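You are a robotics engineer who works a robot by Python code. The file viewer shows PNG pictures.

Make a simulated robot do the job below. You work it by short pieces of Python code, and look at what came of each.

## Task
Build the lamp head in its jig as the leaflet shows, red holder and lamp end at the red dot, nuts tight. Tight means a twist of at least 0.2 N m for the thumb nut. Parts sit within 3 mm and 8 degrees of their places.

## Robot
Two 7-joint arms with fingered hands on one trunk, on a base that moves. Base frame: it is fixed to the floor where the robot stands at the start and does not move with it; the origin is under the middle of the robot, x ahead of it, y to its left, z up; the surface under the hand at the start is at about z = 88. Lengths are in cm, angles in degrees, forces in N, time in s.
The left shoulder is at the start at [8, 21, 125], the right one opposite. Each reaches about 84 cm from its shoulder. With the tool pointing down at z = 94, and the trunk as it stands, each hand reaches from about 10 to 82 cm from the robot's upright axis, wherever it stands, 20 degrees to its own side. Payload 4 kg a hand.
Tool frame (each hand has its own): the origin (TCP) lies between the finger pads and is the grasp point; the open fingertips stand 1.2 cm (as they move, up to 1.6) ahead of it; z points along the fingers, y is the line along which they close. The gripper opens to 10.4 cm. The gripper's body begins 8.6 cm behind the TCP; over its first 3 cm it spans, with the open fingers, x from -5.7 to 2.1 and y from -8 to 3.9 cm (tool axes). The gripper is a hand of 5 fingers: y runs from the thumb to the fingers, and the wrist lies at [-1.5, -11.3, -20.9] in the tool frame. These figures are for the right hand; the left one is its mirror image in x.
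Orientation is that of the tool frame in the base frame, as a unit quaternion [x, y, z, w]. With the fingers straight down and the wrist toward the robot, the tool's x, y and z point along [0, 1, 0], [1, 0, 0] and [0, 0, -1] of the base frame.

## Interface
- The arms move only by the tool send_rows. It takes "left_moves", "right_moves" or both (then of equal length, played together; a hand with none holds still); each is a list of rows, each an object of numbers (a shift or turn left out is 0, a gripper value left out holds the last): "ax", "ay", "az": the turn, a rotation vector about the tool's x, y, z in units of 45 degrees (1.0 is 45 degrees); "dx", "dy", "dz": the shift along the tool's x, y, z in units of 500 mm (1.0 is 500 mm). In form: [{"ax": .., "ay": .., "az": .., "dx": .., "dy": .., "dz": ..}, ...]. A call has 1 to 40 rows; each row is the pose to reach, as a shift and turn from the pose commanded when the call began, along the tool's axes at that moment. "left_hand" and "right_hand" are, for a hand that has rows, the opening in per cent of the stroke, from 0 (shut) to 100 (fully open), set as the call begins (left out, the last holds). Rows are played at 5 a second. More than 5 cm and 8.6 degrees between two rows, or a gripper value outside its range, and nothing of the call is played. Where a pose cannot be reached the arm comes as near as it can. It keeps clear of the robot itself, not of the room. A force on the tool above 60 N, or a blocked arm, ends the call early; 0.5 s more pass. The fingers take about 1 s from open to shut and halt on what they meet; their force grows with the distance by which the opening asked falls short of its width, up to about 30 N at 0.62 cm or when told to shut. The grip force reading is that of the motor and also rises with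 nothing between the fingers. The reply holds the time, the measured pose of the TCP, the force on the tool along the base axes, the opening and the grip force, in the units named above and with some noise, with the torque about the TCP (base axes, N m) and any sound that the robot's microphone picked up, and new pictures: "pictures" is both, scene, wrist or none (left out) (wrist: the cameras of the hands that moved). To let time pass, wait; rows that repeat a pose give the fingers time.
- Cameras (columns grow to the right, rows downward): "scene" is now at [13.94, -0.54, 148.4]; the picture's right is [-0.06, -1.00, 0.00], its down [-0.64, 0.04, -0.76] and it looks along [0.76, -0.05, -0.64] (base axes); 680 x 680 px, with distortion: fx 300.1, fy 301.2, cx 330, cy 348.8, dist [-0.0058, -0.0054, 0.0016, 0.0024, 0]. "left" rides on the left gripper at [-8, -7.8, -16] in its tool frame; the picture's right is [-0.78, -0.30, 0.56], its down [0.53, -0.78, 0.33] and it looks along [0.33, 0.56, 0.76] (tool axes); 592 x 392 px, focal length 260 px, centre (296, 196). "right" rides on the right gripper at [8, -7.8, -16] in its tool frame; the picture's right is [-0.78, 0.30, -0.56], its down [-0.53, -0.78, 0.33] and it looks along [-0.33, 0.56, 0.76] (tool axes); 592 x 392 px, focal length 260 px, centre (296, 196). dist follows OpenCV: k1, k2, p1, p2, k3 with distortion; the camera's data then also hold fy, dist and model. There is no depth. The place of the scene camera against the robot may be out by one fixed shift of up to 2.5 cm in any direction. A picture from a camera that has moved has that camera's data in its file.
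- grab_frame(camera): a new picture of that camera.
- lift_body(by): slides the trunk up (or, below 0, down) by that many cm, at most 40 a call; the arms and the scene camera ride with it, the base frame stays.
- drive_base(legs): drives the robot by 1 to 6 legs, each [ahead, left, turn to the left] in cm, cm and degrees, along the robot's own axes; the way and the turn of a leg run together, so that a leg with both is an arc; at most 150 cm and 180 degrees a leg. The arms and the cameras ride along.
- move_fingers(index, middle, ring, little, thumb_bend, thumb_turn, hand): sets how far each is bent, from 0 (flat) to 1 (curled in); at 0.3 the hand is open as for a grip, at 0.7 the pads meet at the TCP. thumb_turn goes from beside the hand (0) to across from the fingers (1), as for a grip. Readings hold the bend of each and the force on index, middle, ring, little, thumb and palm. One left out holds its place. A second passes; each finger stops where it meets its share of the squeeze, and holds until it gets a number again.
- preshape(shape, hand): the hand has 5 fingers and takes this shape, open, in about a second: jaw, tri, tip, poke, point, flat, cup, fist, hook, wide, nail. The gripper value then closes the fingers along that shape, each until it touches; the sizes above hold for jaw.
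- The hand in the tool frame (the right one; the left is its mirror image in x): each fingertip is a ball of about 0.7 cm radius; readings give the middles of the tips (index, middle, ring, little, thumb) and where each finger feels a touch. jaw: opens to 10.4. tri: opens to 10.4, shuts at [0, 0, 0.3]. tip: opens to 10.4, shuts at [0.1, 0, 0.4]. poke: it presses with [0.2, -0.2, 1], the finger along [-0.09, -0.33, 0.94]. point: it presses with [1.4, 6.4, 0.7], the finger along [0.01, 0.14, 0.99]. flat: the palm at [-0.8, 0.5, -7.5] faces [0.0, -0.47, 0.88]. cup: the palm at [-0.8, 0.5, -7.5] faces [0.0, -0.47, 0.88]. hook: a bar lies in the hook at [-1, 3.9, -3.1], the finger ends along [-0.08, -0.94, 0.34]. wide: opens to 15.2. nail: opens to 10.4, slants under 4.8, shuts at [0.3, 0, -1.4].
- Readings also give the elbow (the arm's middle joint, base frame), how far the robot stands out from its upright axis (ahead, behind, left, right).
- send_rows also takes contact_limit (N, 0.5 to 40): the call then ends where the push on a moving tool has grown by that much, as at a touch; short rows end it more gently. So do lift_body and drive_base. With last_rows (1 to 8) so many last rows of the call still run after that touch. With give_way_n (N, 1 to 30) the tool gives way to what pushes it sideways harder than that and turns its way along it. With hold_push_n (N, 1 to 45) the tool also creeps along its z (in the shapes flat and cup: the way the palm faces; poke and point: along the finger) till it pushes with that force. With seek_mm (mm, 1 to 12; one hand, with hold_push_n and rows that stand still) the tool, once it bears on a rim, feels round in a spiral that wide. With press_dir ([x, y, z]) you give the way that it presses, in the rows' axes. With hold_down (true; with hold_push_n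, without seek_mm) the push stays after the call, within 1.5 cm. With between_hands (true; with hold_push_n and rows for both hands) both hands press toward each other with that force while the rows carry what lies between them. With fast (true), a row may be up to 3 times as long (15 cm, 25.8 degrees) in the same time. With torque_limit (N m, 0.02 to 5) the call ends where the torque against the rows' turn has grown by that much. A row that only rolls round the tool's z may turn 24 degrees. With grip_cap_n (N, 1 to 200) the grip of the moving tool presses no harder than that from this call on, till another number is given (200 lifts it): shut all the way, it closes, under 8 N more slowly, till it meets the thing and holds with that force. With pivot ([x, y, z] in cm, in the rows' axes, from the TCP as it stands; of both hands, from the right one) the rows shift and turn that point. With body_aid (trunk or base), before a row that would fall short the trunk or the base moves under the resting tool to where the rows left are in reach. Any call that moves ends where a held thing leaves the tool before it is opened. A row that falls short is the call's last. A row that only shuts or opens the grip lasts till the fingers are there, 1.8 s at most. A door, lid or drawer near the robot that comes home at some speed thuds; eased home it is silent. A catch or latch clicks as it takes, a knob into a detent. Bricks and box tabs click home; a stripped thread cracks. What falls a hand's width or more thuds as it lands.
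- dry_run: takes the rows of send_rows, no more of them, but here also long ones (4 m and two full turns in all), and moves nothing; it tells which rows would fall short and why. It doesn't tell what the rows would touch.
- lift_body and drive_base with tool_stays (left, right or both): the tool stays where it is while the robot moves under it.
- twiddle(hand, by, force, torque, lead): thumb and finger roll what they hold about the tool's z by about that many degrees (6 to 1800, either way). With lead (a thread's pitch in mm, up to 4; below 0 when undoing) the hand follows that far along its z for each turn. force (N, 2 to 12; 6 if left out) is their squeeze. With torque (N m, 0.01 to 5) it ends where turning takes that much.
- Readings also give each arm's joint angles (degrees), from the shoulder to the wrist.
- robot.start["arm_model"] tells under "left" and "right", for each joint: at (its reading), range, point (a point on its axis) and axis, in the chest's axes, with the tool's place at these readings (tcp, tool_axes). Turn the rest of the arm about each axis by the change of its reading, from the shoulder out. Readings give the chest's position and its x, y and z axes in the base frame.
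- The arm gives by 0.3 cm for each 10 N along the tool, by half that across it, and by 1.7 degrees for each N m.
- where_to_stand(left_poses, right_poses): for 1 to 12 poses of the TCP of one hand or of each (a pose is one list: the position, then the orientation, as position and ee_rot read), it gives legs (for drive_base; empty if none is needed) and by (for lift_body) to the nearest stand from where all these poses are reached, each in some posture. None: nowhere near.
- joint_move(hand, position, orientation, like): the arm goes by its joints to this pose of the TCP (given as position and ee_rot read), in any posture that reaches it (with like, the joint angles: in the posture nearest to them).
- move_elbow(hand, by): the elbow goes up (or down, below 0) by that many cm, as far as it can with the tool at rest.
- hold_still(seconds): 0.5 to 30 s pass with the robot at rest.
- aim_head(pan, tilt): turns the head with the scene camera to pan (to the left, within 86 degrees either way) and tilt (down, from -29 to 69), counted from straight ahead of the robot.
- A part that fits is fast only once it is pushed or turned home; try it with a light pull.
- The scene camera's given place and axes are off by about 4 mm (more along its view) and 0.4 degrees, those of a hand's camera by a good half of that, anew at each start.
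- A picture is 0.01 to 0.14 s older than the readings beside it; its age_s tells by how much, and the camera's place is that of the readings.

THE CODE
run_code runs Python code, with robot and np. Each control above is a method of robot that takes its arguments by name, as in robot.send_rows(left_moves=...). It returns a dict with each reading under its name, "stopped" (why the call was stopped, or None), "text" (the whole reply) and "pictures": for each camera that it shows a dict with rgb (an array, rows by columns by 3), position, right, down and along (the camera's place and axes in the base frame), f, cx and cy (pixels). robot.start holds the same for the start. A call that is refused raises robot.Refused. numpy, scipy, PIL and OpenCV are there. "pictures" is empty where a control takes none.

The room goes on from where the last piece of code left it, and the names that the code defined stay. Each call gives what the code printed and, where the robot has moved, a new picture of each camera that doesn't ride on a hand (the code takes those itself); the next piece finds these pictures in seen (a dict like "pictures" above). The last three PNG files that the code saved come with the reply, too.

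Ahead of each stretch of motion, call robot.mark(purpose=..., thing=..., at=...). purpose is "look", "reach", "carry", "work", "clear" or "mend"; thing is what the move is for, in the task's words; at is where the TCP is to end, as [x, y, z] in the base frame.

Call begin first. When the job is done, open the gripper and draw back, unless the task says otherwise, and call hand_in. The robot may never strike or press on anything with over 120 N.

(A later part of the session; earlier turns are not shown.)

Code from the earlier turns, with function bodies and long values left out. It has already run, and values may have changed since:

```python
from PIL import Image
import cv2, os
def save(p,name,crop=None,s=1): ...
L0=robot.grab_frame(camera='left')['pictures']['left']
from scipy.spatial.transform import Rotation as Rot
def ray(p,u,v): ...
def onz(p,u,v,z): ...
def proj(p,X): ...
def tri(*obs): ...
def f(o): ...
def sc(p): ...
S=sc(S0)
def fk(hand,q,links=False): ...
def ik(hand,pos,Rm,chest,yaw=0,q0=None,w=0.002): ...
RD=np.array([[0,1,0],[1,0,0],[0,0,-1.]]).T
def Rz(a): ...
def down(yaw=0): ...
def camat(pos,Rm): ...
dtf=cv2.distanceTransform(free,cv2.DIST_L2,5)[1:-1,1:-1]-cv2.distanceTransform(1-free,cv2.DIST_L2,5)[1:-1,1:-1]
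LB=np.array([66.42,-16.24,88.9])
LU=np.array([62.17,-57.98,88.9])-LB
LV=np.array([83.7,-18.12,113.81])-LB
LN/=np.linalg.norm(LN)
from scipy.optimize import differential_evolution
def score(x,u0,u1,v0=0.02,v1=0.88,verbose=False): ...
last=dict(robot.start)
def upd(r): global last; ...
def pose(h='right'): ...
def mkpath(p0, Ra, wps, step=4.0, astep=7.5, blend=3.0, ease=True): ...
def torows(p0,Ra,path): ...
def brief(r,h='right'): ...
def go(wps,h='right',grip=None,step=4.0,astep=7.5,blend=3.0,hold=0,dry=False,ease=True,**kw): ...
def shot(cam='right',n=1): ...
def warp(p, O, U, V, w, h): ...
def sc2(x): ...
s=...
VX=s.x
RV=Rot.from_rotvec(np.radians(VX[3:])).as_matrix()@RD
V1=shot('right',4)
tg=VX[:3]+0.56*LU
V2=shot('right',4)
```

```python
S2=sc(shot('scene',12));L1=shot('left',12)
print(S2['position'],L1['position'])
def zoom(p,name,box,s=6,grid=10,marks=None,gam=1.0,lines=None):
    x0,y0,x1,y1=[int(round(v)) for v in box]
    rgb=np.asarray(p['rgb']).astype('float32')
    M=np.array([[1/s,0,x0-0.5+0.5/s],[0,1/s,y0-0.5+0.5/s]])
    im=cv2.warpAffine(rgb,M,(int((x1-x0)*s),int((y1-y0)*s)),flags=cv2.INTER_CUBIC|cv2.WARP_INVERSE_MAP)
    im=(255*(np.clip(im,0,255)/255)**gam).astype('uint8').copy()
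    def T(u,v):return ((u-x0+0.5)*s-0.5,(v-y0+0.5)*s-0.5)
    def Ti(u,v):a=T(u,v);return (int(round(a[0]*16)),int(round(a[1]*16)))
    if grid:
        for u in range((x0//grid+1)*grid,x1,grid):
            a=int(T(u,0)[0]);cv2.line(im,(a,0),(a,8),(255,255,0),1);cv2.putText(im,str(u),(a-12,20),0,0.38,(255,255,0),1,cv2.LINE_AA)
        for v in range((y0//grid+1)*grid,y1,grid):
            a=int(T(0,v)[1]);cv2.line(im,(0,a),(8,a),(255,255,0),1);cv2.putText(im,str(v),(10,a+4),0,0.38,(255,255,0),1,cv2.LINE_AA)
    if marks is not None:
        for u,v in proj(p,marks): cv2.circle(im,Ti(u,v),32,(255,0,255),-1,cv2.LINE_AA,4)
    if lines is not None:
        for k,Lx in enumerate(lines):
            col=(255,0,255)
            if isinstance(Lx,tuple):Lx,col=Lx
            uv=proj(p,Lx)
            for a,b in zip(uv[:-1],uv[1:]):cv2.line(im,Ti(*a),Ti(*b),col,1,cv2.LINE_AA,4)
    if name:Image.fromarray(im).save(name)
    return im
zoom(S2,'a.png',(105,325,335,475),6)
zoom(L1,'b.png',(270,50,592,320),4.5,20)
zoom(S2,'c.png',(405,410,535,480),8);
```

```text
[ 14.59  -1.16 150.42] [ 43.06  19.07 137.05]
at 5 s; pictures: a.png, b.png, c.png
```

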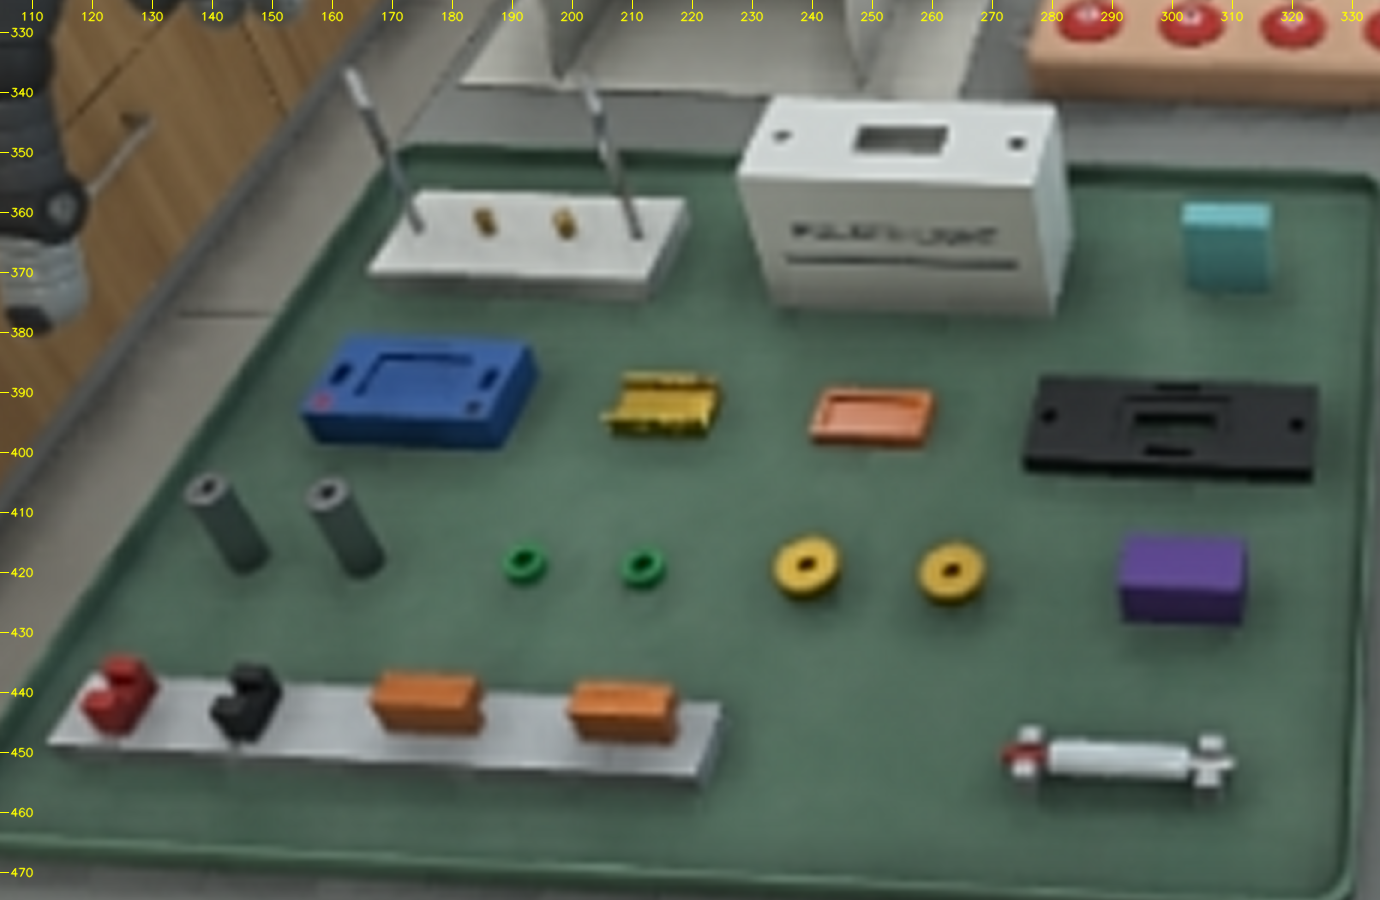

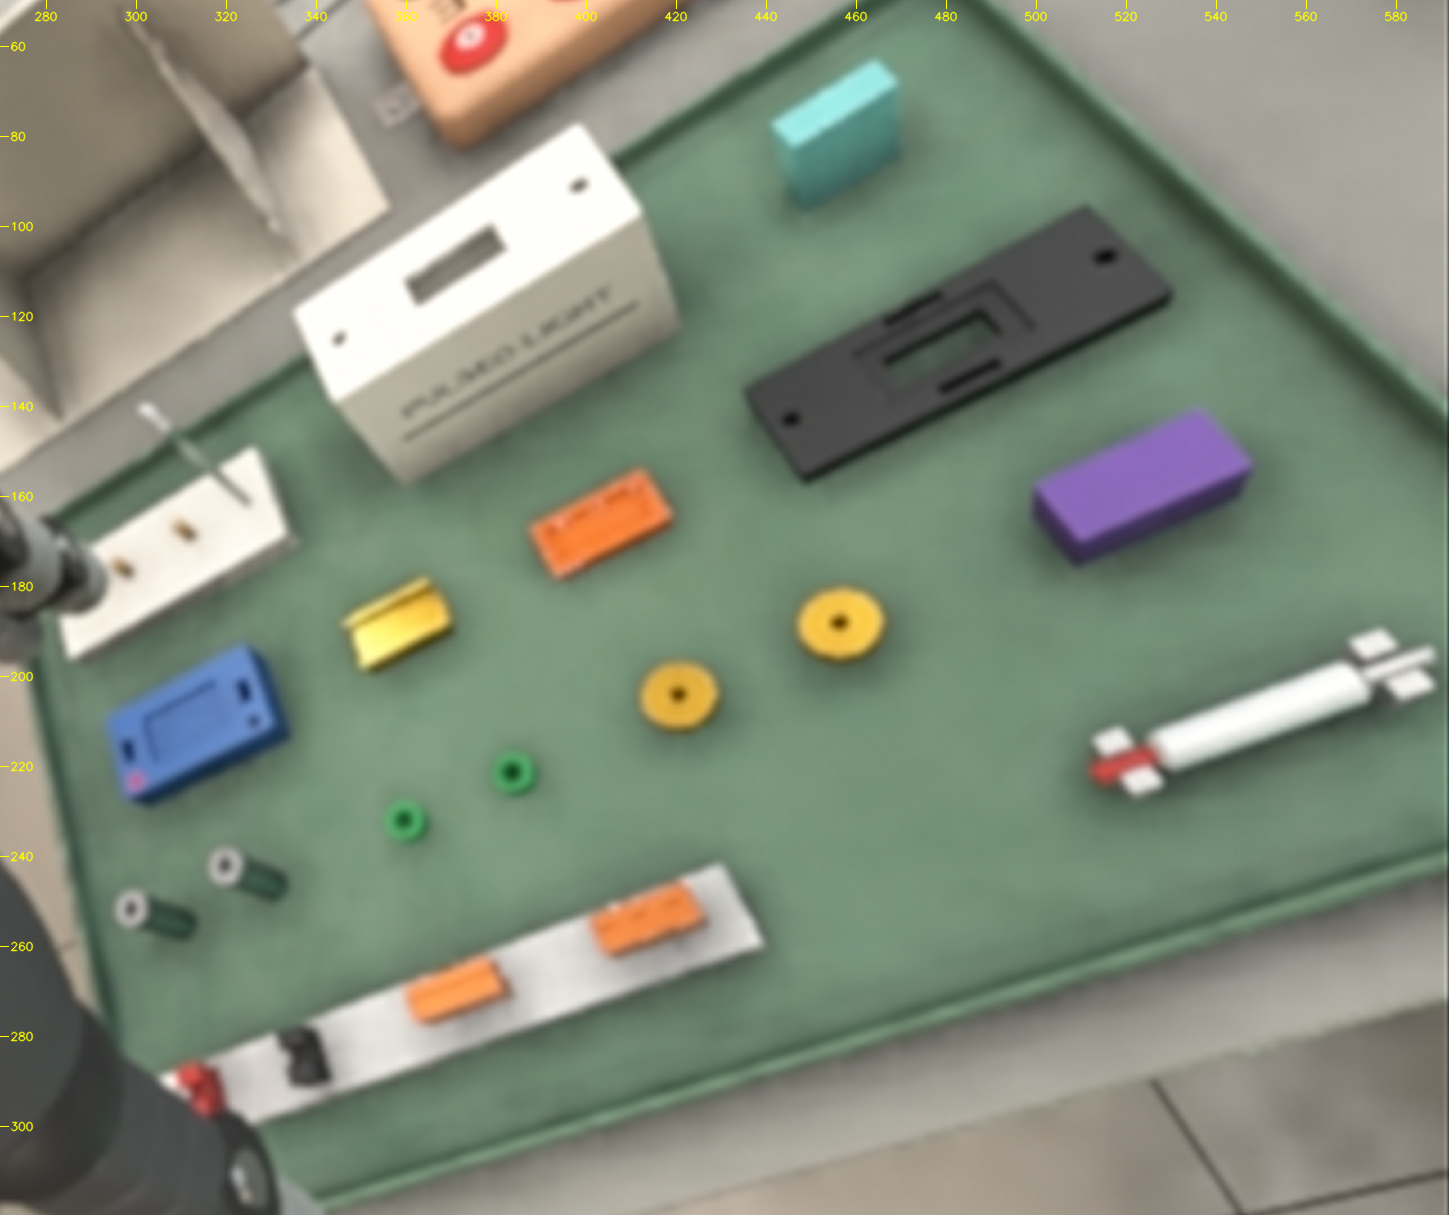

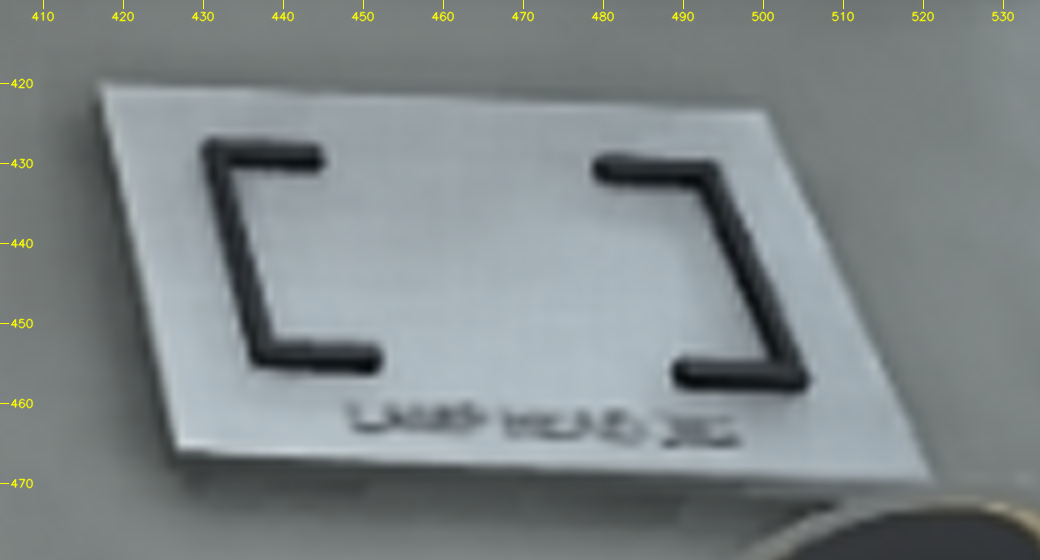

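```python
def uz(x0,y0,s):
    return lambda a,b:((a+0.5)/s-0.5+x0,(b+0.5)/s-0.5+y0)
A=uz(105,325,6);B=uz(270,50,4.5);C=uz(405,410,8)
F={'post2 tip':((586,80),(147,408)),'post2 foot':((637,236),(248,500)),'pin1':((484,215),(120,566)),'pin2':((563,217),(181,527)),
'base FL':((368,272),(68,658)),'base FR':((647,279),(290,531)),'base BR':((686,199),(257,448)),
'hous h1':((782,135),(338,338)),'hous h2':((1017,143),(578,185)),'hous FL':((738,175),(333,401)),'hous FR':((1033,185),(642,210)),'hous BR':((1055,104),(580,123)),'hous FLb':((775,308),(407,484)),
'blk dot':((321,402),(136,782)),'blk dot2':((473,407),(253,721)),'blk s1':((341,373),(127,749)),'blk s2':((489,378),(244,691)),
'pl h1':((1049,415),(791,418)),'pl h2':((1297,424),(1104,257)),
'sp1':((208,488),(131,909)),'sp2':((328,492),(225,865)),'seal1':((524,559),(404,820)),'seal2':((643,564),(512,772)),
'nut1':((806,564),(678,694)),'nut2':((952,570),(839,622)),
'cry':((1227,212),(836,102)),'cap':((1183,562),(1141,478)),'frame':((872,414),(601,523)),'refl':((662,402),(399,624)),
'cl1':((426,688),(455,988)),'cl2':((622,697),(647,917)),'hk':((247,688),(301,1050)),'hr':((119,681),(197,1085)),'lampL':((1004,754),(1092,772)),'lampR':((1234,763),(1434,655)),'rack BR':((721,703),(722,864)),'rack FR':((697,773),(765,944))}
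W={}
for k,(a,b) in F.items():
    W[k],e=tri((S2,*A(*a)),(L1,*B(*b)));print(k,W[k],e)
for a,b in[('hous h1','hous h2'),('pl h1','pl h2'),('pin1','pin2'),('base FL','base FR'),('base FR','base BR'),('hous FL','hous FR'),('hous FR','hous BR'),('blk s1','blk s2'),('lampL','lampR')]:
    d=W[a]-W[b];print(a,b,np.linalg.norm(d),np.degrees(np.arctan2(-d[0],d[1])))
for q in[(100,83),(764,111),(932,481),(175,450)]:print(onz(S2,*C(*q),89.6))
```

```text
post2 tip [ 80.2   29.46 100.52] [0.16 0.16]
post2 foot [79.96 29.42 91.27] [0.08 0.08]
pin1 [80.36 36.55 92.58] [0.22 0.22]
pin2 [80.28 32.81 92.34] [0.17 0.17]
base FL [78.66 42.   90.87] [0.17 0.17]
base FR [76.89 28.25 91.28] [0.12 0.12]
base BR [82.68 27.79 91.03] [0.17 0.17]
hous h1 [79.59 21.21 97.37] [0.14 0.14]
hous h2 [78.44 10.31 97.32] [0.09 0.09]
hous FL [76.96 22.76 97.28] [0.19 0.19]
hous FR [75.33  9.33 97.48] [0.08 0.08]
hous BR [81.03  8.74 97.43] [0.11 0.11]
hous FLb [76.69 22.64 89.25] [0.08 0.08]
blk dot [69.05 40.06 92.38] [0.11 0.11]
blk dot2 [68.73 33.65 91.94] [0.13 0.13]
blk s1 [71.15 40.12 91.93] [0.11 0.11]
blk s2 [70.28 33.41 92.04] [0.15 0.15]
pl h1 [68.07  8.91 90.46] [0.06 0.06]
pl h2 [67.   -1.95 90.31] [0.07 0.07]
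sp1 [62.47 41.18 94.82] [0.13 0.13]
sp2 [62.1  36.44 94.65] [0.13 0.13]
seal1 [61.56 29.82 90.57] [0.11 0.11]
seal2 [61.16 24.99 90.36] [0.12 0.12]
nut1 [60.41 18.15 90.83] [0.08 0.08]
nut2 [59.89 12.27 90.64] [0.08 0.08]
cry [77.25  0.88 93.59] [0.11 0.11]
cap [58.84  2.91 91.75] [0.12 0.12]
frame [68.68 16.74 90.37] [0.08 0.08]
refl [69.51 25.97 90.86] [0.1 0.1]
cl1 [53.86 30.34 93.27] [0.07 0.07]
cl2 [53.16 23.17 93.08] [0.09 0.09]
hk [54.43 37.07 93.04] [0.04 0.04]
hr [55.08 41.98 92.96] [0.01 0.01]
lampL [51.66  9.48 90.48] [0.04 0.04]
lampR [50.56  1.03 90.76] [0.1 0.1]
rack BR [54.1  20.23 90.99] [0.07 0.07]
rack FR [51.11 20.48 91.17] [0.1 0.1]
hous h1 hous h2 10.962044434150362 -6.020010086563936
pl h1 pl h2 10.907842861980296 -5.661064689081367
pin1 pin2 3.7485110418666214 -1.374357669213761
base FL base FR 13.866228063086618 -7.343885099309577
base FR base BR 5.81289214766157 85.45362791506918
hous FL hous FR 13.528216011065142 -6.947764658734762
hous FR hous BR 5.731053408721395 84.02192290268981
blk s1 blk s2 6.768308522632114 -7.405192535309545
lampL lampR 8.529401344216264 -7.4593199674522745
[ 58.35 -25.26  89.6 ]
[ 56.1  -45.08  89.6 ]
[ 44.37 -43.74  89.6 ]
[ 46.49 -23.89  89.6 ]
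at 5 s; pictures: none, as the robot has not moved
```

```python
YAW=-6.3
RN=down(YAW)
JC=np.array([51.3,-34.5,89.6])
picks={'base':[80,33.3,90.5],'baseup':[78,33,99],'hous':[79,14.5,96],'housup':[76,14,108],'blk':[70.7,36,91.5],'sp1':[62.5,41,94],'hr':[55,42,93],'lamp':[51,5,91],'cry':[77,1,93],'jig':JC+[0,0,1],'jigup':JC+[0,0,22],'jigR':JC+[-0.6,-5.5,12]}
for bx,by,hd,cz in[(9,-10,-6,125),(12,-10,-6,125),(12,-8,-6,130),(12,-8,-15,130),(10,-8,-20,128),(13,-6,-10,132)]:
    print('stand',bx,by,hd,cz)
    q=None
    for k,p in picks.items():
        q,e,m=ik('left',p,RN,np.array([bx+0.37,by,cz]),hd,q)
        T,Ax,P=fk('left',q,True)
        print('  ',k,q.round(0),round(e,2),round(m),(Rz(hd)@P[3]+[bx,by,cz]).round(0))
```

```text
stand 9 -10 -6 125
   base [ 41.  66. -35.  25.  51. -55. -34.] 0.0 23 [ 40.  26. 111.]
   baseup [ 49.  69. -46.  42.  56. -66. -22.] 0.0 40 [ 38.  30. 113.]
   hous [ 41.  63. -60.  60.  46. -63.  10.] 0.0 52 [ 40.  26. 111.]
   housup [ 47.  80. -67.  71.  60. -73.  19.] 0.0 42 [ 40.  31. 119.]
   blk [ 60.  54. -42.  56.  50. -66. -29.] 0.0 47 [ 31.  30. 106.]
   sp1 [ 67.  46. -26.  67.  44. -81. -39.] 0.0 34 [ 28.  28. 103.]
   hr [ 69.  37. -13.  78.  38. -91. -49.] 0.0 24 [ 26.  25. 100.]
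   lamp [ 33.  -5. -31. 124.  -1. -83.  -3.] 0.0 23 [14.  9. 95.]
   cry [ 23.  53. -50.  65.  25. -68.  23.] 0.0 47 [ 40.  18. 106.]
   jig [-25.  63. -78.  64.  24. -86.  88.] 0.0 29 [ 43.  -2. 111.]
   jigup [-23.  98. -86.  68.  59. -96.  87.] 0.0 19 [ 46.  -2. 129.]
   jigR [-33.  84. -85.  54.  46. -89.  88.] 0.0 26 [ 43.  -7. 122.]
stand 12 -10 -6 125
   base [ 48.  60. -40.  39.  51. -59. -29.] 0.0 37 [ 40.  28. 109.]
   baseup [ 56.  66. -50.  53.  57. -68. -18.] 0.0 47 [ 38.  32. 112.]
   hous [ 47.  62. -65.  69.  46. -65.  14.] 0.0 50 [ 40.  28. 110.]
   housup [ 52.  80. -70.  80.  62. -74.  23.] 0.0 41 [ 41.  33. 119.]
   blk [ 63.  48. -38.  64.  46. -71. -30.] 0.0 44 [ 32.  28. 104.]
   sp1 [ 68.  42. -22.  73.  41. -85. -42.] 0.0 30 [ 30.  27. 102.]
   hr [ 71.  34. -10.  82.  37. -95. -52.] 0.0 20 [28. 24. 99.]
   lamp [ 33. -13. -30. 129.  -3. -81.  -6.] 0.0 18 [14.  7. 96.]
   cry [ 29.  50. -56.  74.  25. -71.  27.] 0.0 44 [ 42.  20. 105.]
   jig [-25.  66. -84.  68.  29. -88.  94.] 0.0 27 [ 46.  -2. 113.]
   jigup [-24. 100. -88.  72.  62. -98.  92.] 0.0 17 [ 48.  -3. 130.]
   jigR [-35.  86. -89.  58.  50. -91.  93.] 0.0 24 [ 46.  -8. 123.]
stand 12 -8 -6 130
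   base [ 45.  55. -37.  36.  48. -53. -31.] 0.0 34 [ 40.  28. 112.]
   baseup [ 53.  58. -46.  54.  50. -65. -19.] 0.0 50 [ 38.  31. 113.]
   hous [ 42.  53. -59.  67.  36. -62.  12.] 0.0 53 [ 40.  27. 111.]
   housup [ 50.  73. -72.  81.  54. -71.  26.] 0.0 44 [ 41.  33. 121.]
   blk [ 58.  41. -31.  62.  40. -67. -34.] 0.0 48 [ 32.  27. 106.]
   sp1 [ 61.  34. -13.  73.  35. -82. -47.] 0.0 33 [ 30.  25. 104.]
   hr [ 63.  26.  -0.  82.  32. -90. -57.] 0.0 25 [ 28.  22. 102.]
   lamp [ 26. -18. -27. 122.  -6. -68.  -3.] 0.0 25 [ 11.   9. 102.]
   cry [ 14.  39. -32.  68.   9. -67.  17.] 0.0 48 [ 39.  15. 106.]
   jig [-54.  41. -14.  57. -24. -81.  67.] 0.0 34 [ 31.  -3. 106.]
   jigup [-81.  64.  36.  68. -61. -92.  34.] 0.0 23 [ 22. -14. 116.]
   jigR [-72.  58.  19.  50. -47. -85.  55.] 0.0 30 [ 26. -12. 113.]
stand 12 -8 -15 130
   base [ 53.  49. -20.  44.  35. -60. -37.] 0.0 42 [ 41.  24. 109.]
   baseup [ 58.  50. -24.  60.  36. -74. -28.] 0.0 41 [ 40.  26. 109.]
   hous [ 50.  42. -42.  75.  27. -69.   2.] 0.0 46 [ 40.  22. 107.]
   housup [ 65.  69. -70.  88.  53. -74.  24.] 0.0 41 [ 41.  33. 119.]
   blk [ 60.  35.  -9.  66.  30. -74. -44.] 0.0 41 [ 36.  22. 105.]
   sp1 [ 63.  33.   7.  75.  28. -88. -56.] 0.0 27 [ 35.  21. 104.]
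   hr [ 65.  27.  16.  83.  28. -95. -66.] 0.0 20 [ 33.  19. 102.]
   lamp [ 24. -25. -13. 126.  -3. -65.  -5.] 0.0 21 [ 11.   8. 104.]
   cry [ 17.  31. -17.  78.   3. -70.   9.] 0.0 45 [ 38.  11. 103.]
   jig [-57.  35.   3.  66. -34. -83.  62.] 0.0 32 [ 29.  -4. 104.]
   jigup [-82.  65.  47.  76. -70. -89.  30.] 0.0 25 [ 20. -16. 116.]
   jigR [-75.  56.  35.  59. -58. -84.  50.] 0.0 31 [ 24. -14. 112.]
stand 10 -8 -20 128
   base [ 56.  51. -11.  43.  31. -63. -39.] 0.0 41 [ 42.  22. 108.]
   baseup [ 60.  52. -15.  58.  32. -77. -32.] 0.0 38 [ 41.  24. 108.]
   hous [ 52.  43. -36.  74.  26. -73.  -2.] 0.0 42 [ 40.  20. 105.]
   housup [ 70.  70. -66.  87.  54. -77.  21.] 0.0 37 [ 41.  32. 117.]
   blk [ 62.  39.  -2.  65.  28. -77. -46.] 0.0 38 [ 37.  20. 103.]
   sp1 [ 65.  37.  13.  73.  25. -91. -58.] 0.0 24 [ 36.  20. 103.]
   hr [ 68.  31.  20.  81.  25. -98. -66.] 0.0 17 [ 34.  19. 101.]
   lamp [ 29. -22. -11. 129.   0. -71.  -7.] 0.0 18 [ 12.   7. 101.]
   cry [ 26.  33. -20.  79.   6. -73.   9.] 0.0 42 [ 39.  11. 102.]
   jig [-58.  35.  15.  71. -39. -83.  56.] 0.0 32 [ 27.  -6. 102.]
   jigup [-80.  71.  54.  79. -78. -86.  25.] 0.0 27 [ 18. -18. 117.]
   jigR [-75.  60.  47.  63. -68. -81.  43.] 0.0 32 [ 21. -16. 112.]
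stand 13 -6 -10 132
   base [ 49.  47. -31.  45.  40. -55. -31.] 0.0 43 [ 40.  27. 111.]
   baseup [ 56.  49. -35.  62.  39. -69. -22.] 0.0 46 [ 38.  29. 111.]
   hous [ 44.  43. -51.  72.  27. -65.   9.] 0.0 50 [ 40.  26. 109.]
   housup [ 57.  69. -74.  87.  50. -72.  29.] 0.0 43 [ 42.  35. 121.]
   blk [ 57.  33. -18.  68.  32. -69. -39.] 0.0 46 [ 34.  24. 106.]
   sp1 [ 59.  28.  -0.  78.  30. -84. -52.] 0.0 31 [ 32.  23. 105.]
   hr [ 60.  21.  11.  86.  30. -91. -63.] 0.0 24 [ 30.  20. 103.]
   lamp [ 19. -24. -20. 121. -10. -62.   3.] 0.0 26 [ 10.  12. 105.]
   cry [  8.  31. -17.  72.   1. -66.  13.] 0.0 49 [ 38.  13. 106.]
   jig [-56.  40. -11.  53. -28. -79.  70.] 0.0 36 [ 32.  -3. 108.]
   jigup [-80.  62.  36.  67. -62. -91.  38.] 0.0 24 [ 23. -13. 117.]
   jigR [-71.  58.  20.  46. -49. -83.  59.] 0.0 32 [ 27. -11. 114.]
at 5 s; pictures: none, as the robot has not moved
```

```python
TR=Rz(YAW)
def J(x,y,z): return JC+TR@np.array([x,y,z])
lh=np.array([[x,y,z] for x in(-2.4,1.7,5.8) for y in(-6.8,0,7.4) for z in(1.1,-6,-12.9)])
lsph=[(p,0.5) for p in lh]+[(np.array([-8,-7.8,-16]),3),(np.array([-4,-9,-18]),3),(np.array([1.5,-11.3,-20.9]),6),(np.array([1.5,-7,-15]),5)]
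LS=np.array([J(0,y,z)+RN@p for y in(-5.5,0,5.5) for z in(1,8,15,22) for p,r in lsph]);LR=np.array([r for y in range(3) for z in range(4) for p,r in lsph])
rs=[(np.array(p),r) for p,r in[([0.6,5.9,0.3],1),([-4.3,5.7,-1.9],1),([0,-6,0.2],1),([0,-5,-4],1.6),([0.6,6,-4],1.2),([-4,6,-4],1.2),([-1.5,-1,-9],5),([8,-7.8,-16],3),([-1.5,-7,-15],5),([-1.5,-11.3,-20.9],6)]]
RP=np.array([p for p,r in rs]);RR=np.array([r for p,r in rs])
tg=np.array([J(x,y,z) for x in(-3,3) for y in(-7,0,7) for z in(0,13)])
ch=np.array([11.4,-9,130])
def sobs(x,az0,verbose=False):
    Rm=Rot.from_rotvec(np.radians(x[3:])).as_matrix()@RD;c=camat(x[:3],Rm)
    A_=np.stack([c['right'],c['down'],c['along']],1)
    k=(tg-c['position'])@A_;uv=k[:,:2]/np.maximum(k[:,2:],1)*260+[296,196]
    cl=np.clip(uv,[0,0],[591,391]);d=dtf[cl[:,1].astype(int),cl[:,0].astype(int)]-np.linalg.norm(cl-uv,axis=1)
    hp=RP@Rm.T+x[:3]
    c1=(np.linalg.norm(hp[:,None]-LS[None],axis=2)-RR[:,None]-LR[None]).min()
    t=(hp-JC)@TR
    c2=(np.maximum.reduce([t[:,2]+0.5,-13-t[:,0],-25-t[:,1]])-RR).min()
    c3=(np.maximum((hp-LB)@LN,-25-t[:,1])-RR).min()
    v=(J(0,0,5)-c['position'])@TR;D=np.linalg.norm(v);az=np.degrees(np.arctan2(v[1],v[0]));el=-np.degrees(np.arcsin(v[2]/D))
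    kk=(J(0,0,5)-c['position'])@A_;res=260/kk[2]
    w=(np.array([-1.5,-11.3,-20.9])@Rm.T+x[:3]);sh=ch+Rz(-12)@[7.6,-21,0]
    if verbose:print('res',res,'mask',d.min(),'clr',c1,c2,c3,'D,az,el',D,az,el,'wrist',w,np.linalg.norm(w-sh))
    return -res+0.1*np.maximum(5-d,0).sum()+2*(max(4-c1,0)+max(3-c2,0)+max(3-c3,0))+0.1*abs(az-az0)+0.1*abs(el-25)+0.01*np.linalg.norm(x[3:])+max(np.linalg.norm(w-sh)-55,0)
OB={}
for az0 in(60,80,110):
    s=differential_evolution(sobs,[(25,65),(-75,-35),(85,120),(-60,90),(-80,60),(-60,130)],args=(az0,),seed=2,maxiter=120,popsize=12,tol=1e-3)
    print(az0,s.x);sobs(s.x,az0,True);OB[az0]=s.x
    q,e,m=ik('right',s.x[:3],Rot.from_rotvec(np.radians(s.x[3:])).as_matrix()@RD,ch,-12,np.array(last['right_joint angles']));print(q,e,m,Rz(-12)@fk('right',q,True)[2][3]+ch)
```

```text
60 [ 54.29 -49.25  98.45  42.58 -46.63  18.02]
res 12.479399838805367 mask 5.0 clr 4.000434471308074 3.681407981693809 8.967046950642628 D,az,el 26.720936944804418 59.89208061166287 19.961713620349187 wrist [ 36.29 -64.82  98.78] 50.856551602848796
[ 53.46  23.81 -13.73  57.05 100.83 -88.25 -71.25] 0.000240057702016929 26.745042110231992 [ 18.43 -40.81 101.8 ]
80 [ 60.28 -49.32  96.89  26.15 -31.16  40.75]
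res 13.401116236691106 mask 5.0 clr 4.00071537977737 3.004703505327555 3.083974284916268 D,az,el 25.80236246069136 80.00878605450617 26.522326950747612 wrist [ 47.78 -67.51 105.8 ] 54.94964106946365
[ 47.31  45.75 -31.71  40.57  98.04 -87.02 -84.77] 0.00029872044121193893 27.976250977483815 [ 24.01 -49.21 107.89]
110 [ 60.33 -49.29  96.88  26.15 -30.77  40.79]
res 13.41180484078995 mask 5.0 clr 4.0002011134855024 3.0218346719529876 2.999999999186186 D,az,el 25.791322751642713 80.26919698847524 26.776683641376085 wrist [ 47.91 -67.48 105.91] 54.96085130199674
[ 47.21  45.94 -31.91  40.52  97.92 -86.95 -84.5 ] 0.00029779526933678075 28.054269133271177 [ 24.07 -49.26 107.96]
at 5 s; pictures: none, as the robot has not moved
```

```python
robot.mark(purpose='reach',thing='base plate with posts',at=[80.0,33.3,91.0])
r=upd(robot.lift_body(by=5));brief(r,'left')
r=upd(robot.drive_base(legs=[[11,-8,-12]]));brief(r,'left');brief(r,'right')
print(r['text'])
```

```text
t 6.6 stop None p [ 50.95  27.05 126.03] rv [0.08 0.24 0.  ] F [-0.3, -0.4, -0.3] T [-0.02, 0.02, 0.03] w 10.39 gf 0.0 ff [0.0, 0.1, 0.0, 0.0, 0.0, 0.0]
t 8.5 stop None p [ 65.46   6.53 125.94] rv [  0.08   0.08 -12.02] F [-0.1, 0.2, 0.0] T [0.0, -0.04, -0.01] w 10.39 gf 0.2 ff [0.1, 0.1, 0.1, 0.0, 0.0, 0.0]
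t 8.5 stop None p [ 57.07 -80.16 106.32] rv [ 15.79 -33.86 -42.47] F [-0.2, -0.1, 0.0] T [-0.02, -0.01, 0.01] w 10.38 gf 0.1 ff [0.1, 0.1, 0.1, 0.0, 0.0, 0.0]
t: 8.5
left_position: [65.46, 6.53, 125.94]
left_ee_rot: [0.777, 0.629, 0.0, -0.001]
left_ft_force: [-0.1, 0.2, 0.0]
left_ft_torque: [0.0, -0.04, -0.01]
left_grip_width: 10.39
left_grip_force: 0.2
left_shape: jaw
left_bend: [0.3, 0.3, 0.3, 0.3, 0.3, 0.97]
left_finger forces: [0.1, 0.1, 0.1, 0.0, 0.0, 0.0]
left_fingertips: [[-0.59, 5.83, 0.29], [1.1, 5.9, 0.36], [2.79, 5.99, 0.06], [4.3, 5.65, -1.94], [0.04, -5.91, 0.18]]
left_joint angles: [44.5, 79.7, -36.8, 97.8, 55.9, -112.8, 26.9]
left_elbow: [46.18, 26.55, 122.69]
right_position: [57.07, -80.16, 106.32]
right_ee_rot: [0.874, 0.371, 0.294, 0.107]
right_ft_force: [-0.2, -0.1, 0.0]
right_ft_torque: [-0.02, -0.01, 0.01]
right_grip_width: 10.38
right_grip_force: 0.1
right_shape: jaw
right_bend: [0.3, 0.3, 0.3, 0.3, 0.3, 0.97]
right_finger forces: [0.1, 0.1, 0.1, 0.0, 0.0, 0.0]
right_fingertips: [[0.56, 5.74, 0.27], [-1.09, 5.89, 0.48], [-2.81, 5.89, 0.0], [-4.29, 5.73, -1.95], [-0.02, -5.87, 0.18]]
right_joint angles: [26.8, 53.4, 46.7, 60.8, 19.8, -62.5, -34.6]
right_elbow: [32.29, -44.69, 111.08]
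trunk travel left (down, up): [-67.3, 16.7]
robot x, y, heading: [10.24, -9.09, -12.2]
stands out: [66.5, 27.0, 49.8, 67.5]
chest position: [10.53, -9.27, 129.79]
chest axes: [[0.9779, -0.209, -0.0032], [0.209, 0.9779, 0.0009], [0.003, -0.0016, 1.0]]
head pan, tilt: [-3.6, 40.0]
at 8 s; pictures: scene
```

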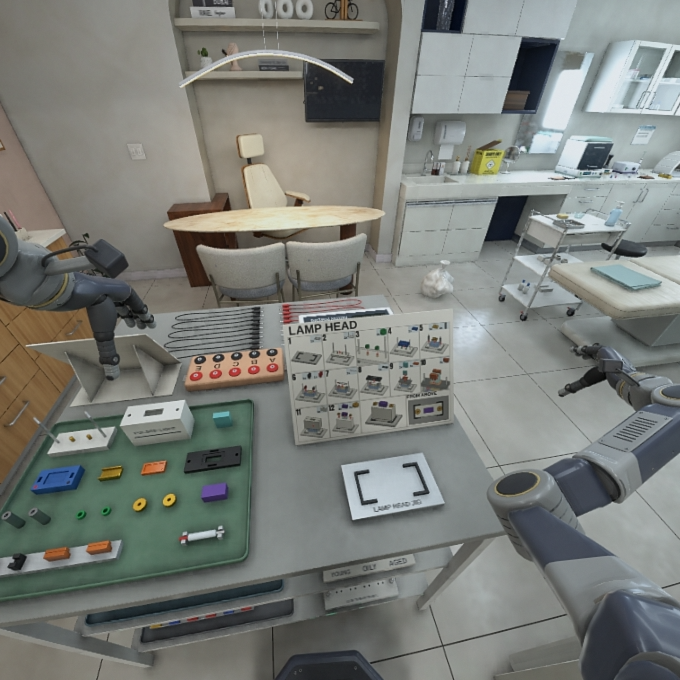

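```python
L2=shot('left',8)
print(tri((S,162,279),(L0,210,107.5)),tri((S,256,281.5),(L0,311,21)))
robot.mark(purpose='look',thing='tray and jig',at=last['left_position'])
r=upd(robot.aim_head(pan=18,tilt=52))
S3r=shot('scene',10);print({k:v for k,v in S3r.items() if k!='rgb'})
save(L2,'l.png',None,2)
```

```text
(array([ 98.86,  44.01, 108.78]), array([0.19, 0.19])) (array([ 95.44,  15.66, 108.82]), array([0.11, 0.11]))
{'position': array([ 22.52,  -8.92, 151.14]), 'right': array([ 0.1 , -0.99, -0.  ]), 'down': array([-0.78, -0.08, -0.61]), 'along': array([ 0.61,  0.06, -0.79]), 'f': 300.1, 'cx': 330.0, 'cy': 348.8, 'fy': 301.2, 'dist': array([-0.01, -0.01,  0.  ,  0.  ,  0.  ]), 'model': 'radial', 'age_s': 0.026}
at 10 s; pictures: scene, l.png
```

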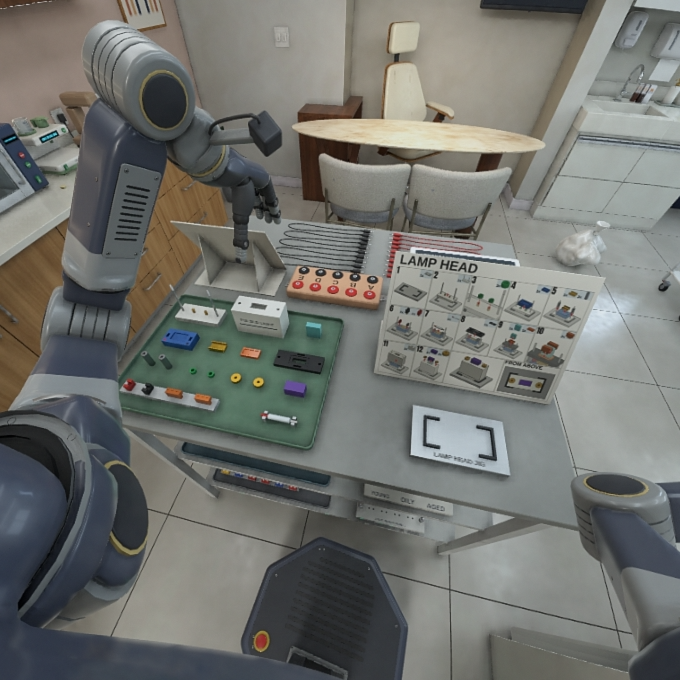

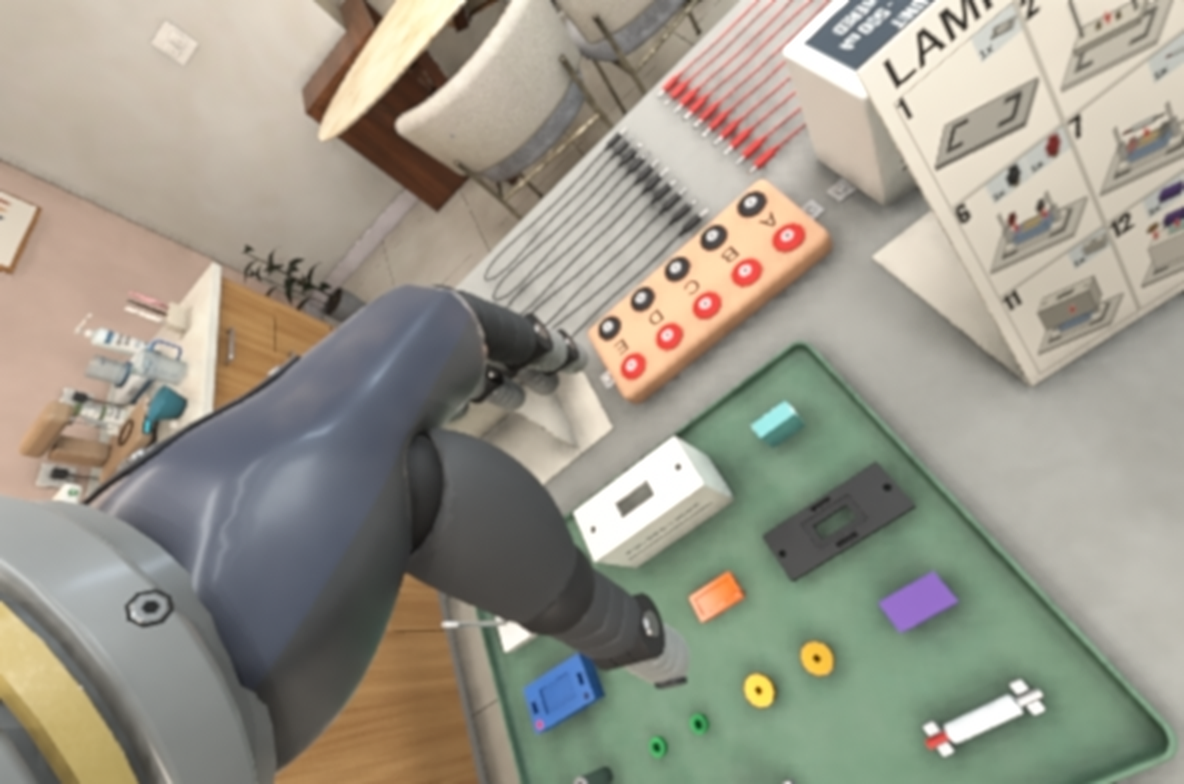

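```python
def resample(path,p0,Ra,n):
    if len(path)==n:return path
    X=np.array([np.r_[p0,0,0,0]]+[np.r_[p,Rot.from_matrix(R_@Ra.T).as_rotvec()] for p,R_ in path])
    t=np.linspace(0,len(path),n+1)[1:]
    Y=np.stack([np.interp(t,np.arange(len(X)),X[:,k]) for k in range(6)],1)
    return [(y[:3],Rot.from_rotvec(y[3:]).as_matrix()@Ra) for y in Y]
def go2(lw,rw,lgrip=None,rgrip=None,dry=False,step=4.0,**kw):
    pl,Rl=pose('left');pr,Rr=pose('right')
    a=mkpath(pl,Rl,lw,step);b=mkpath(pr,Rr,rw,step);n=max(len(a),len(b))
    k=dict(left_moves=torows(pl,Rl,resample(a,pl,Rl,n)),right_moves=torows(pr,Rr,resample(b,pr,Rr,n)))
    if dry: print(n,robot.dry_run(**k)['text']);return
    if lgrip is not None:k['left_hand']=float(lgrip)
    if rgrip is not None:k['right_hand']=float(rgrip)
    r=upd(robot.send_rows(**k,**kw));brief(r,'left');brief(r,'right');return r
ch=np.array(last['chest position'])
s=differential_evolution(sobs,[(25,65),(-75,-35),(85,120),(-60,90),(-80,60),(-60,130)],args=(73,),seed=2,maxiter=120,popsize=12,tol=1e-3)
print(s.x);sobs(s.x,73,True);OBP=s.x[:3];OBR=Rot.from_rotvec(np.radians(s.x[3:])).as_matrix()@RD
BP=np.array([80.2,34.8,91.0])
lw=[(BP+TR@[-1.5,-1.7,13],RN)];rw=[(OBP,OBR)]
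pr,Rr=pose('right')
for p,R_ in mkpath(pr,Rr,rw):
    hp=RP@R_.T+p;t=(hp-JC)@TR
    print(p,(np.maximum.reduce([t[:,2]+0.5,-13-t[:,0],-25-t[:,1]])-RR).min().round(1),(np.maximum((hp-LB)@LN,-25-t[:,1])-RR).min().round(1))
go2(lw,rw,dry=True)
```

```text
[ 58.2  -49.03  98.87  40.52 -38.41  29.53]
res 12.782918290212063 mask 5.0 clr 4.000000001641496 4.40809677706703 5.560292147223554 D,az,el 26.864494766251685 73.64924053713983 24.738788550508954 wrist [ 43.59 -67.53 102.19] 54.60117277532792
[ 57.13 -78.39 105.94] 13.4 13.4
[ 57.23 -75.48 105.24] 12.3 12.8
[ 57.34 -72.58 104.54] 11.5 12.7
[ 57.45 -69.67 103.84] 10.6 9.6
[ 57.55 -66.76 103.14] 9.7 8.0
[ 57.66 -63.85 102.44] 8.9 7.9
[ 57.76 -60.95 101.74] 8.0 7.2
[ 57.87 -58.04 101.04] 7.1 6.7
[ 57.97 -55.13 100.34] 6.2 6.2
[ 58.08 -52.22  99.64] 5.4 5.9
[ 58.16 -50.04  99.11] 4.7 5.6
[ 58.2  -49.03  98.87] 4.4 5.6
12 every row is in reach
left fingertips at the last pose, as now bent (base frame): [[84.2, 32.1, 103.7], [84.4, 33.7, 103.6], [84.7, 35.4, 104.0], [84.6, 36.9, 105.9], [72.6, 34.0, 103.8]]
right fingertips at the last pose, as now bent (base frame): [[61.8, -47.3, 103.0], [63.0, -48.3, 102.3], [63.9, -49.7, 101.8], [64.0, -52.1, 102.2], [54.3, -50.1, 94.5]]
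at 10 s; pictures: scene
```

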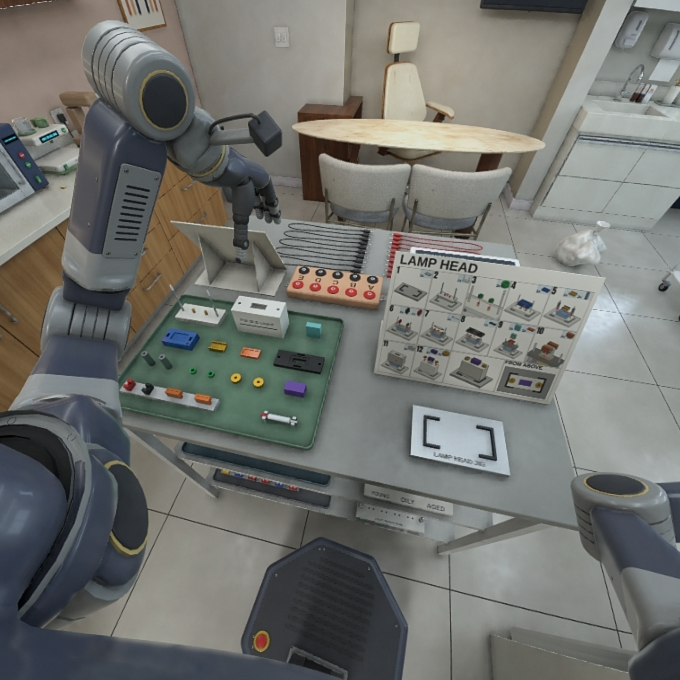

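```python
robot.mark(purpose='reach',thing='base plate with posts',at=[80.0,33.1,91.0])
go2(lw,rw,lgrip=80)
L3=shot('left',8);O1=shot('right',8)
save(L3,'l.png',None,2);save(O1,'r.png',None,2);print(last['left_fingertips'],last['left_joint angles'],last['left_elbow'])
```

```text
t 13.2 stop None p [ 78.45  33.18 103.94] rv [-0.24  0.24 -6.24] F [-0.3, 0.2, 0.7] T [-0.01, 0.0, -0.01] w 8.3 gf 0.0 ff [0.1, 0.0, 0.0, 0.0, 0.0, 0.0]
   > left joints allow a turn about the tool's z of: [40.0, -110.0]
   > right joints allow a turn about the tool's z of: [210.0, -30.0]
t 13.2 stop None p [ 58.21 -49.1   98.75] rv [ 40.59 -38.37  29.42] F [-0.5, 0.8, 0.3] T [0.02, 0.01, 0.01] w 10.38 gf 0.1 ff [0.1, 0.0, 0.0, 0.0, 0.0, 0.0]
   > left joints allow a turn about the tool's z of: [40.0, -110.0]
   > right joints allow a turn about the tool's z of: [210.0, -30.0]
[[-0.61, 4.77, 0.41], [1.08, 4.85, 0.47], [2.69, 4.86, -0.02], [4.24, 4.66, -1.42], [0.03, -4.93, 0.26]] [60.8, 65.4, -45.3, 52.3, 54.5, -69.7, -20.1] [38.73, 30.75, 116.09]
at 13 s; pictures: scene, l.png, r.png
```

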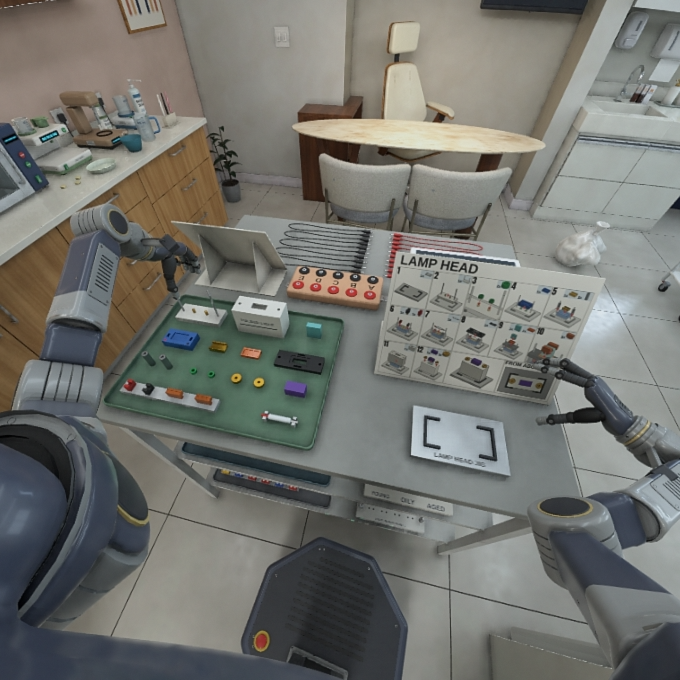

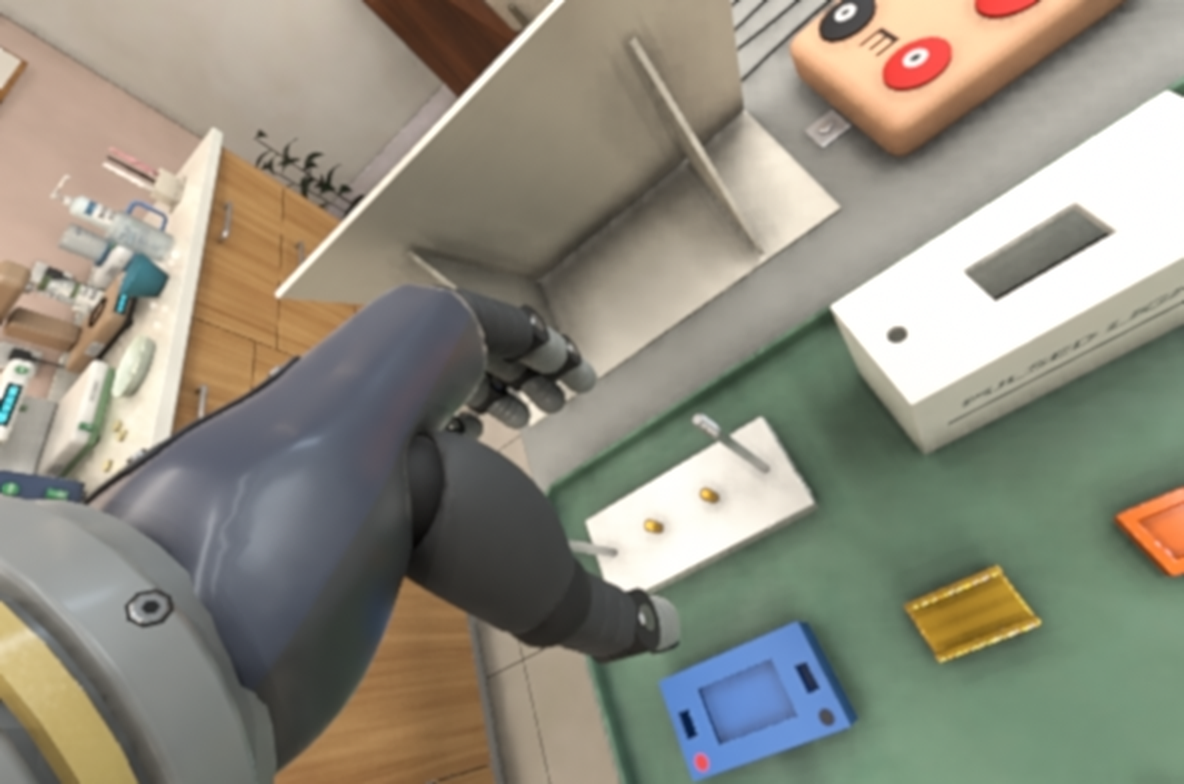

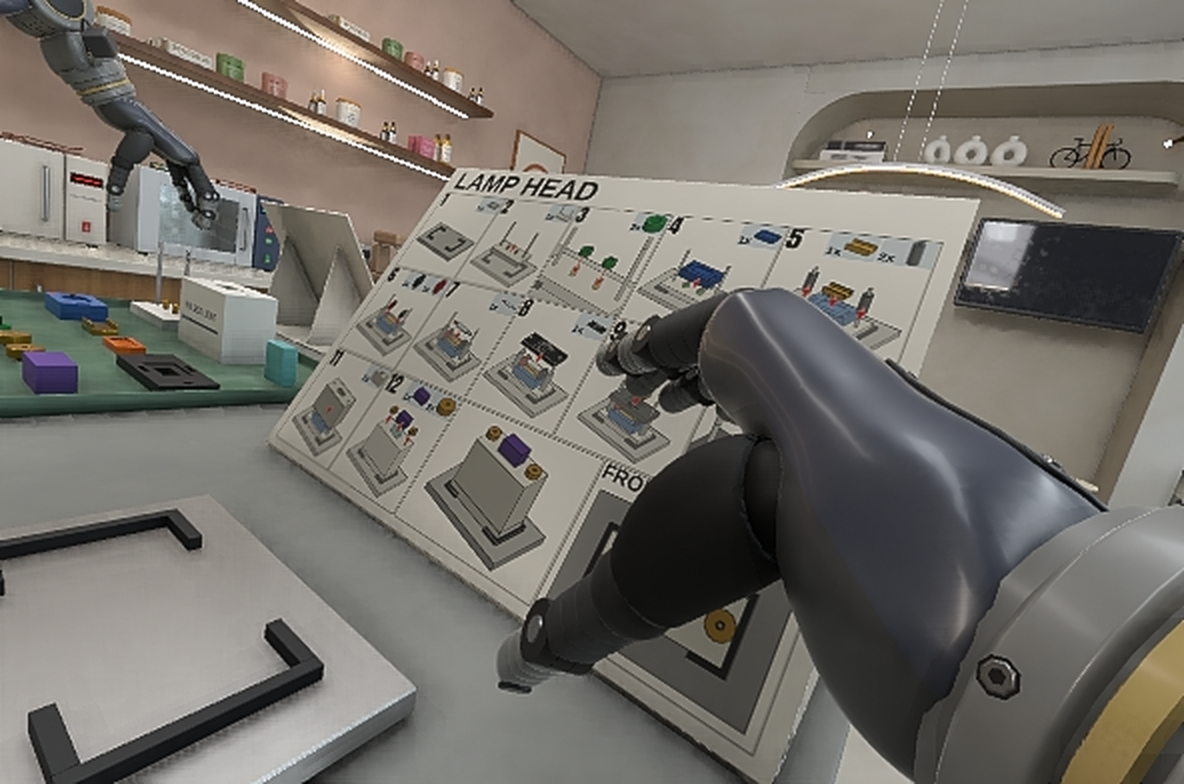

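```python
zoom(L3,'a.png',(275,195,425,315),9,10,gam=1.5)
zoom(L3,'b.png',(320,90,592,392),4.5,20,gam=1.2)
zoom(L2,'c.png',(215,190,535,392),4.5,20,gam=1.2);
```

```text
at 13 s; pictures: a.png, b.png, c.png
```

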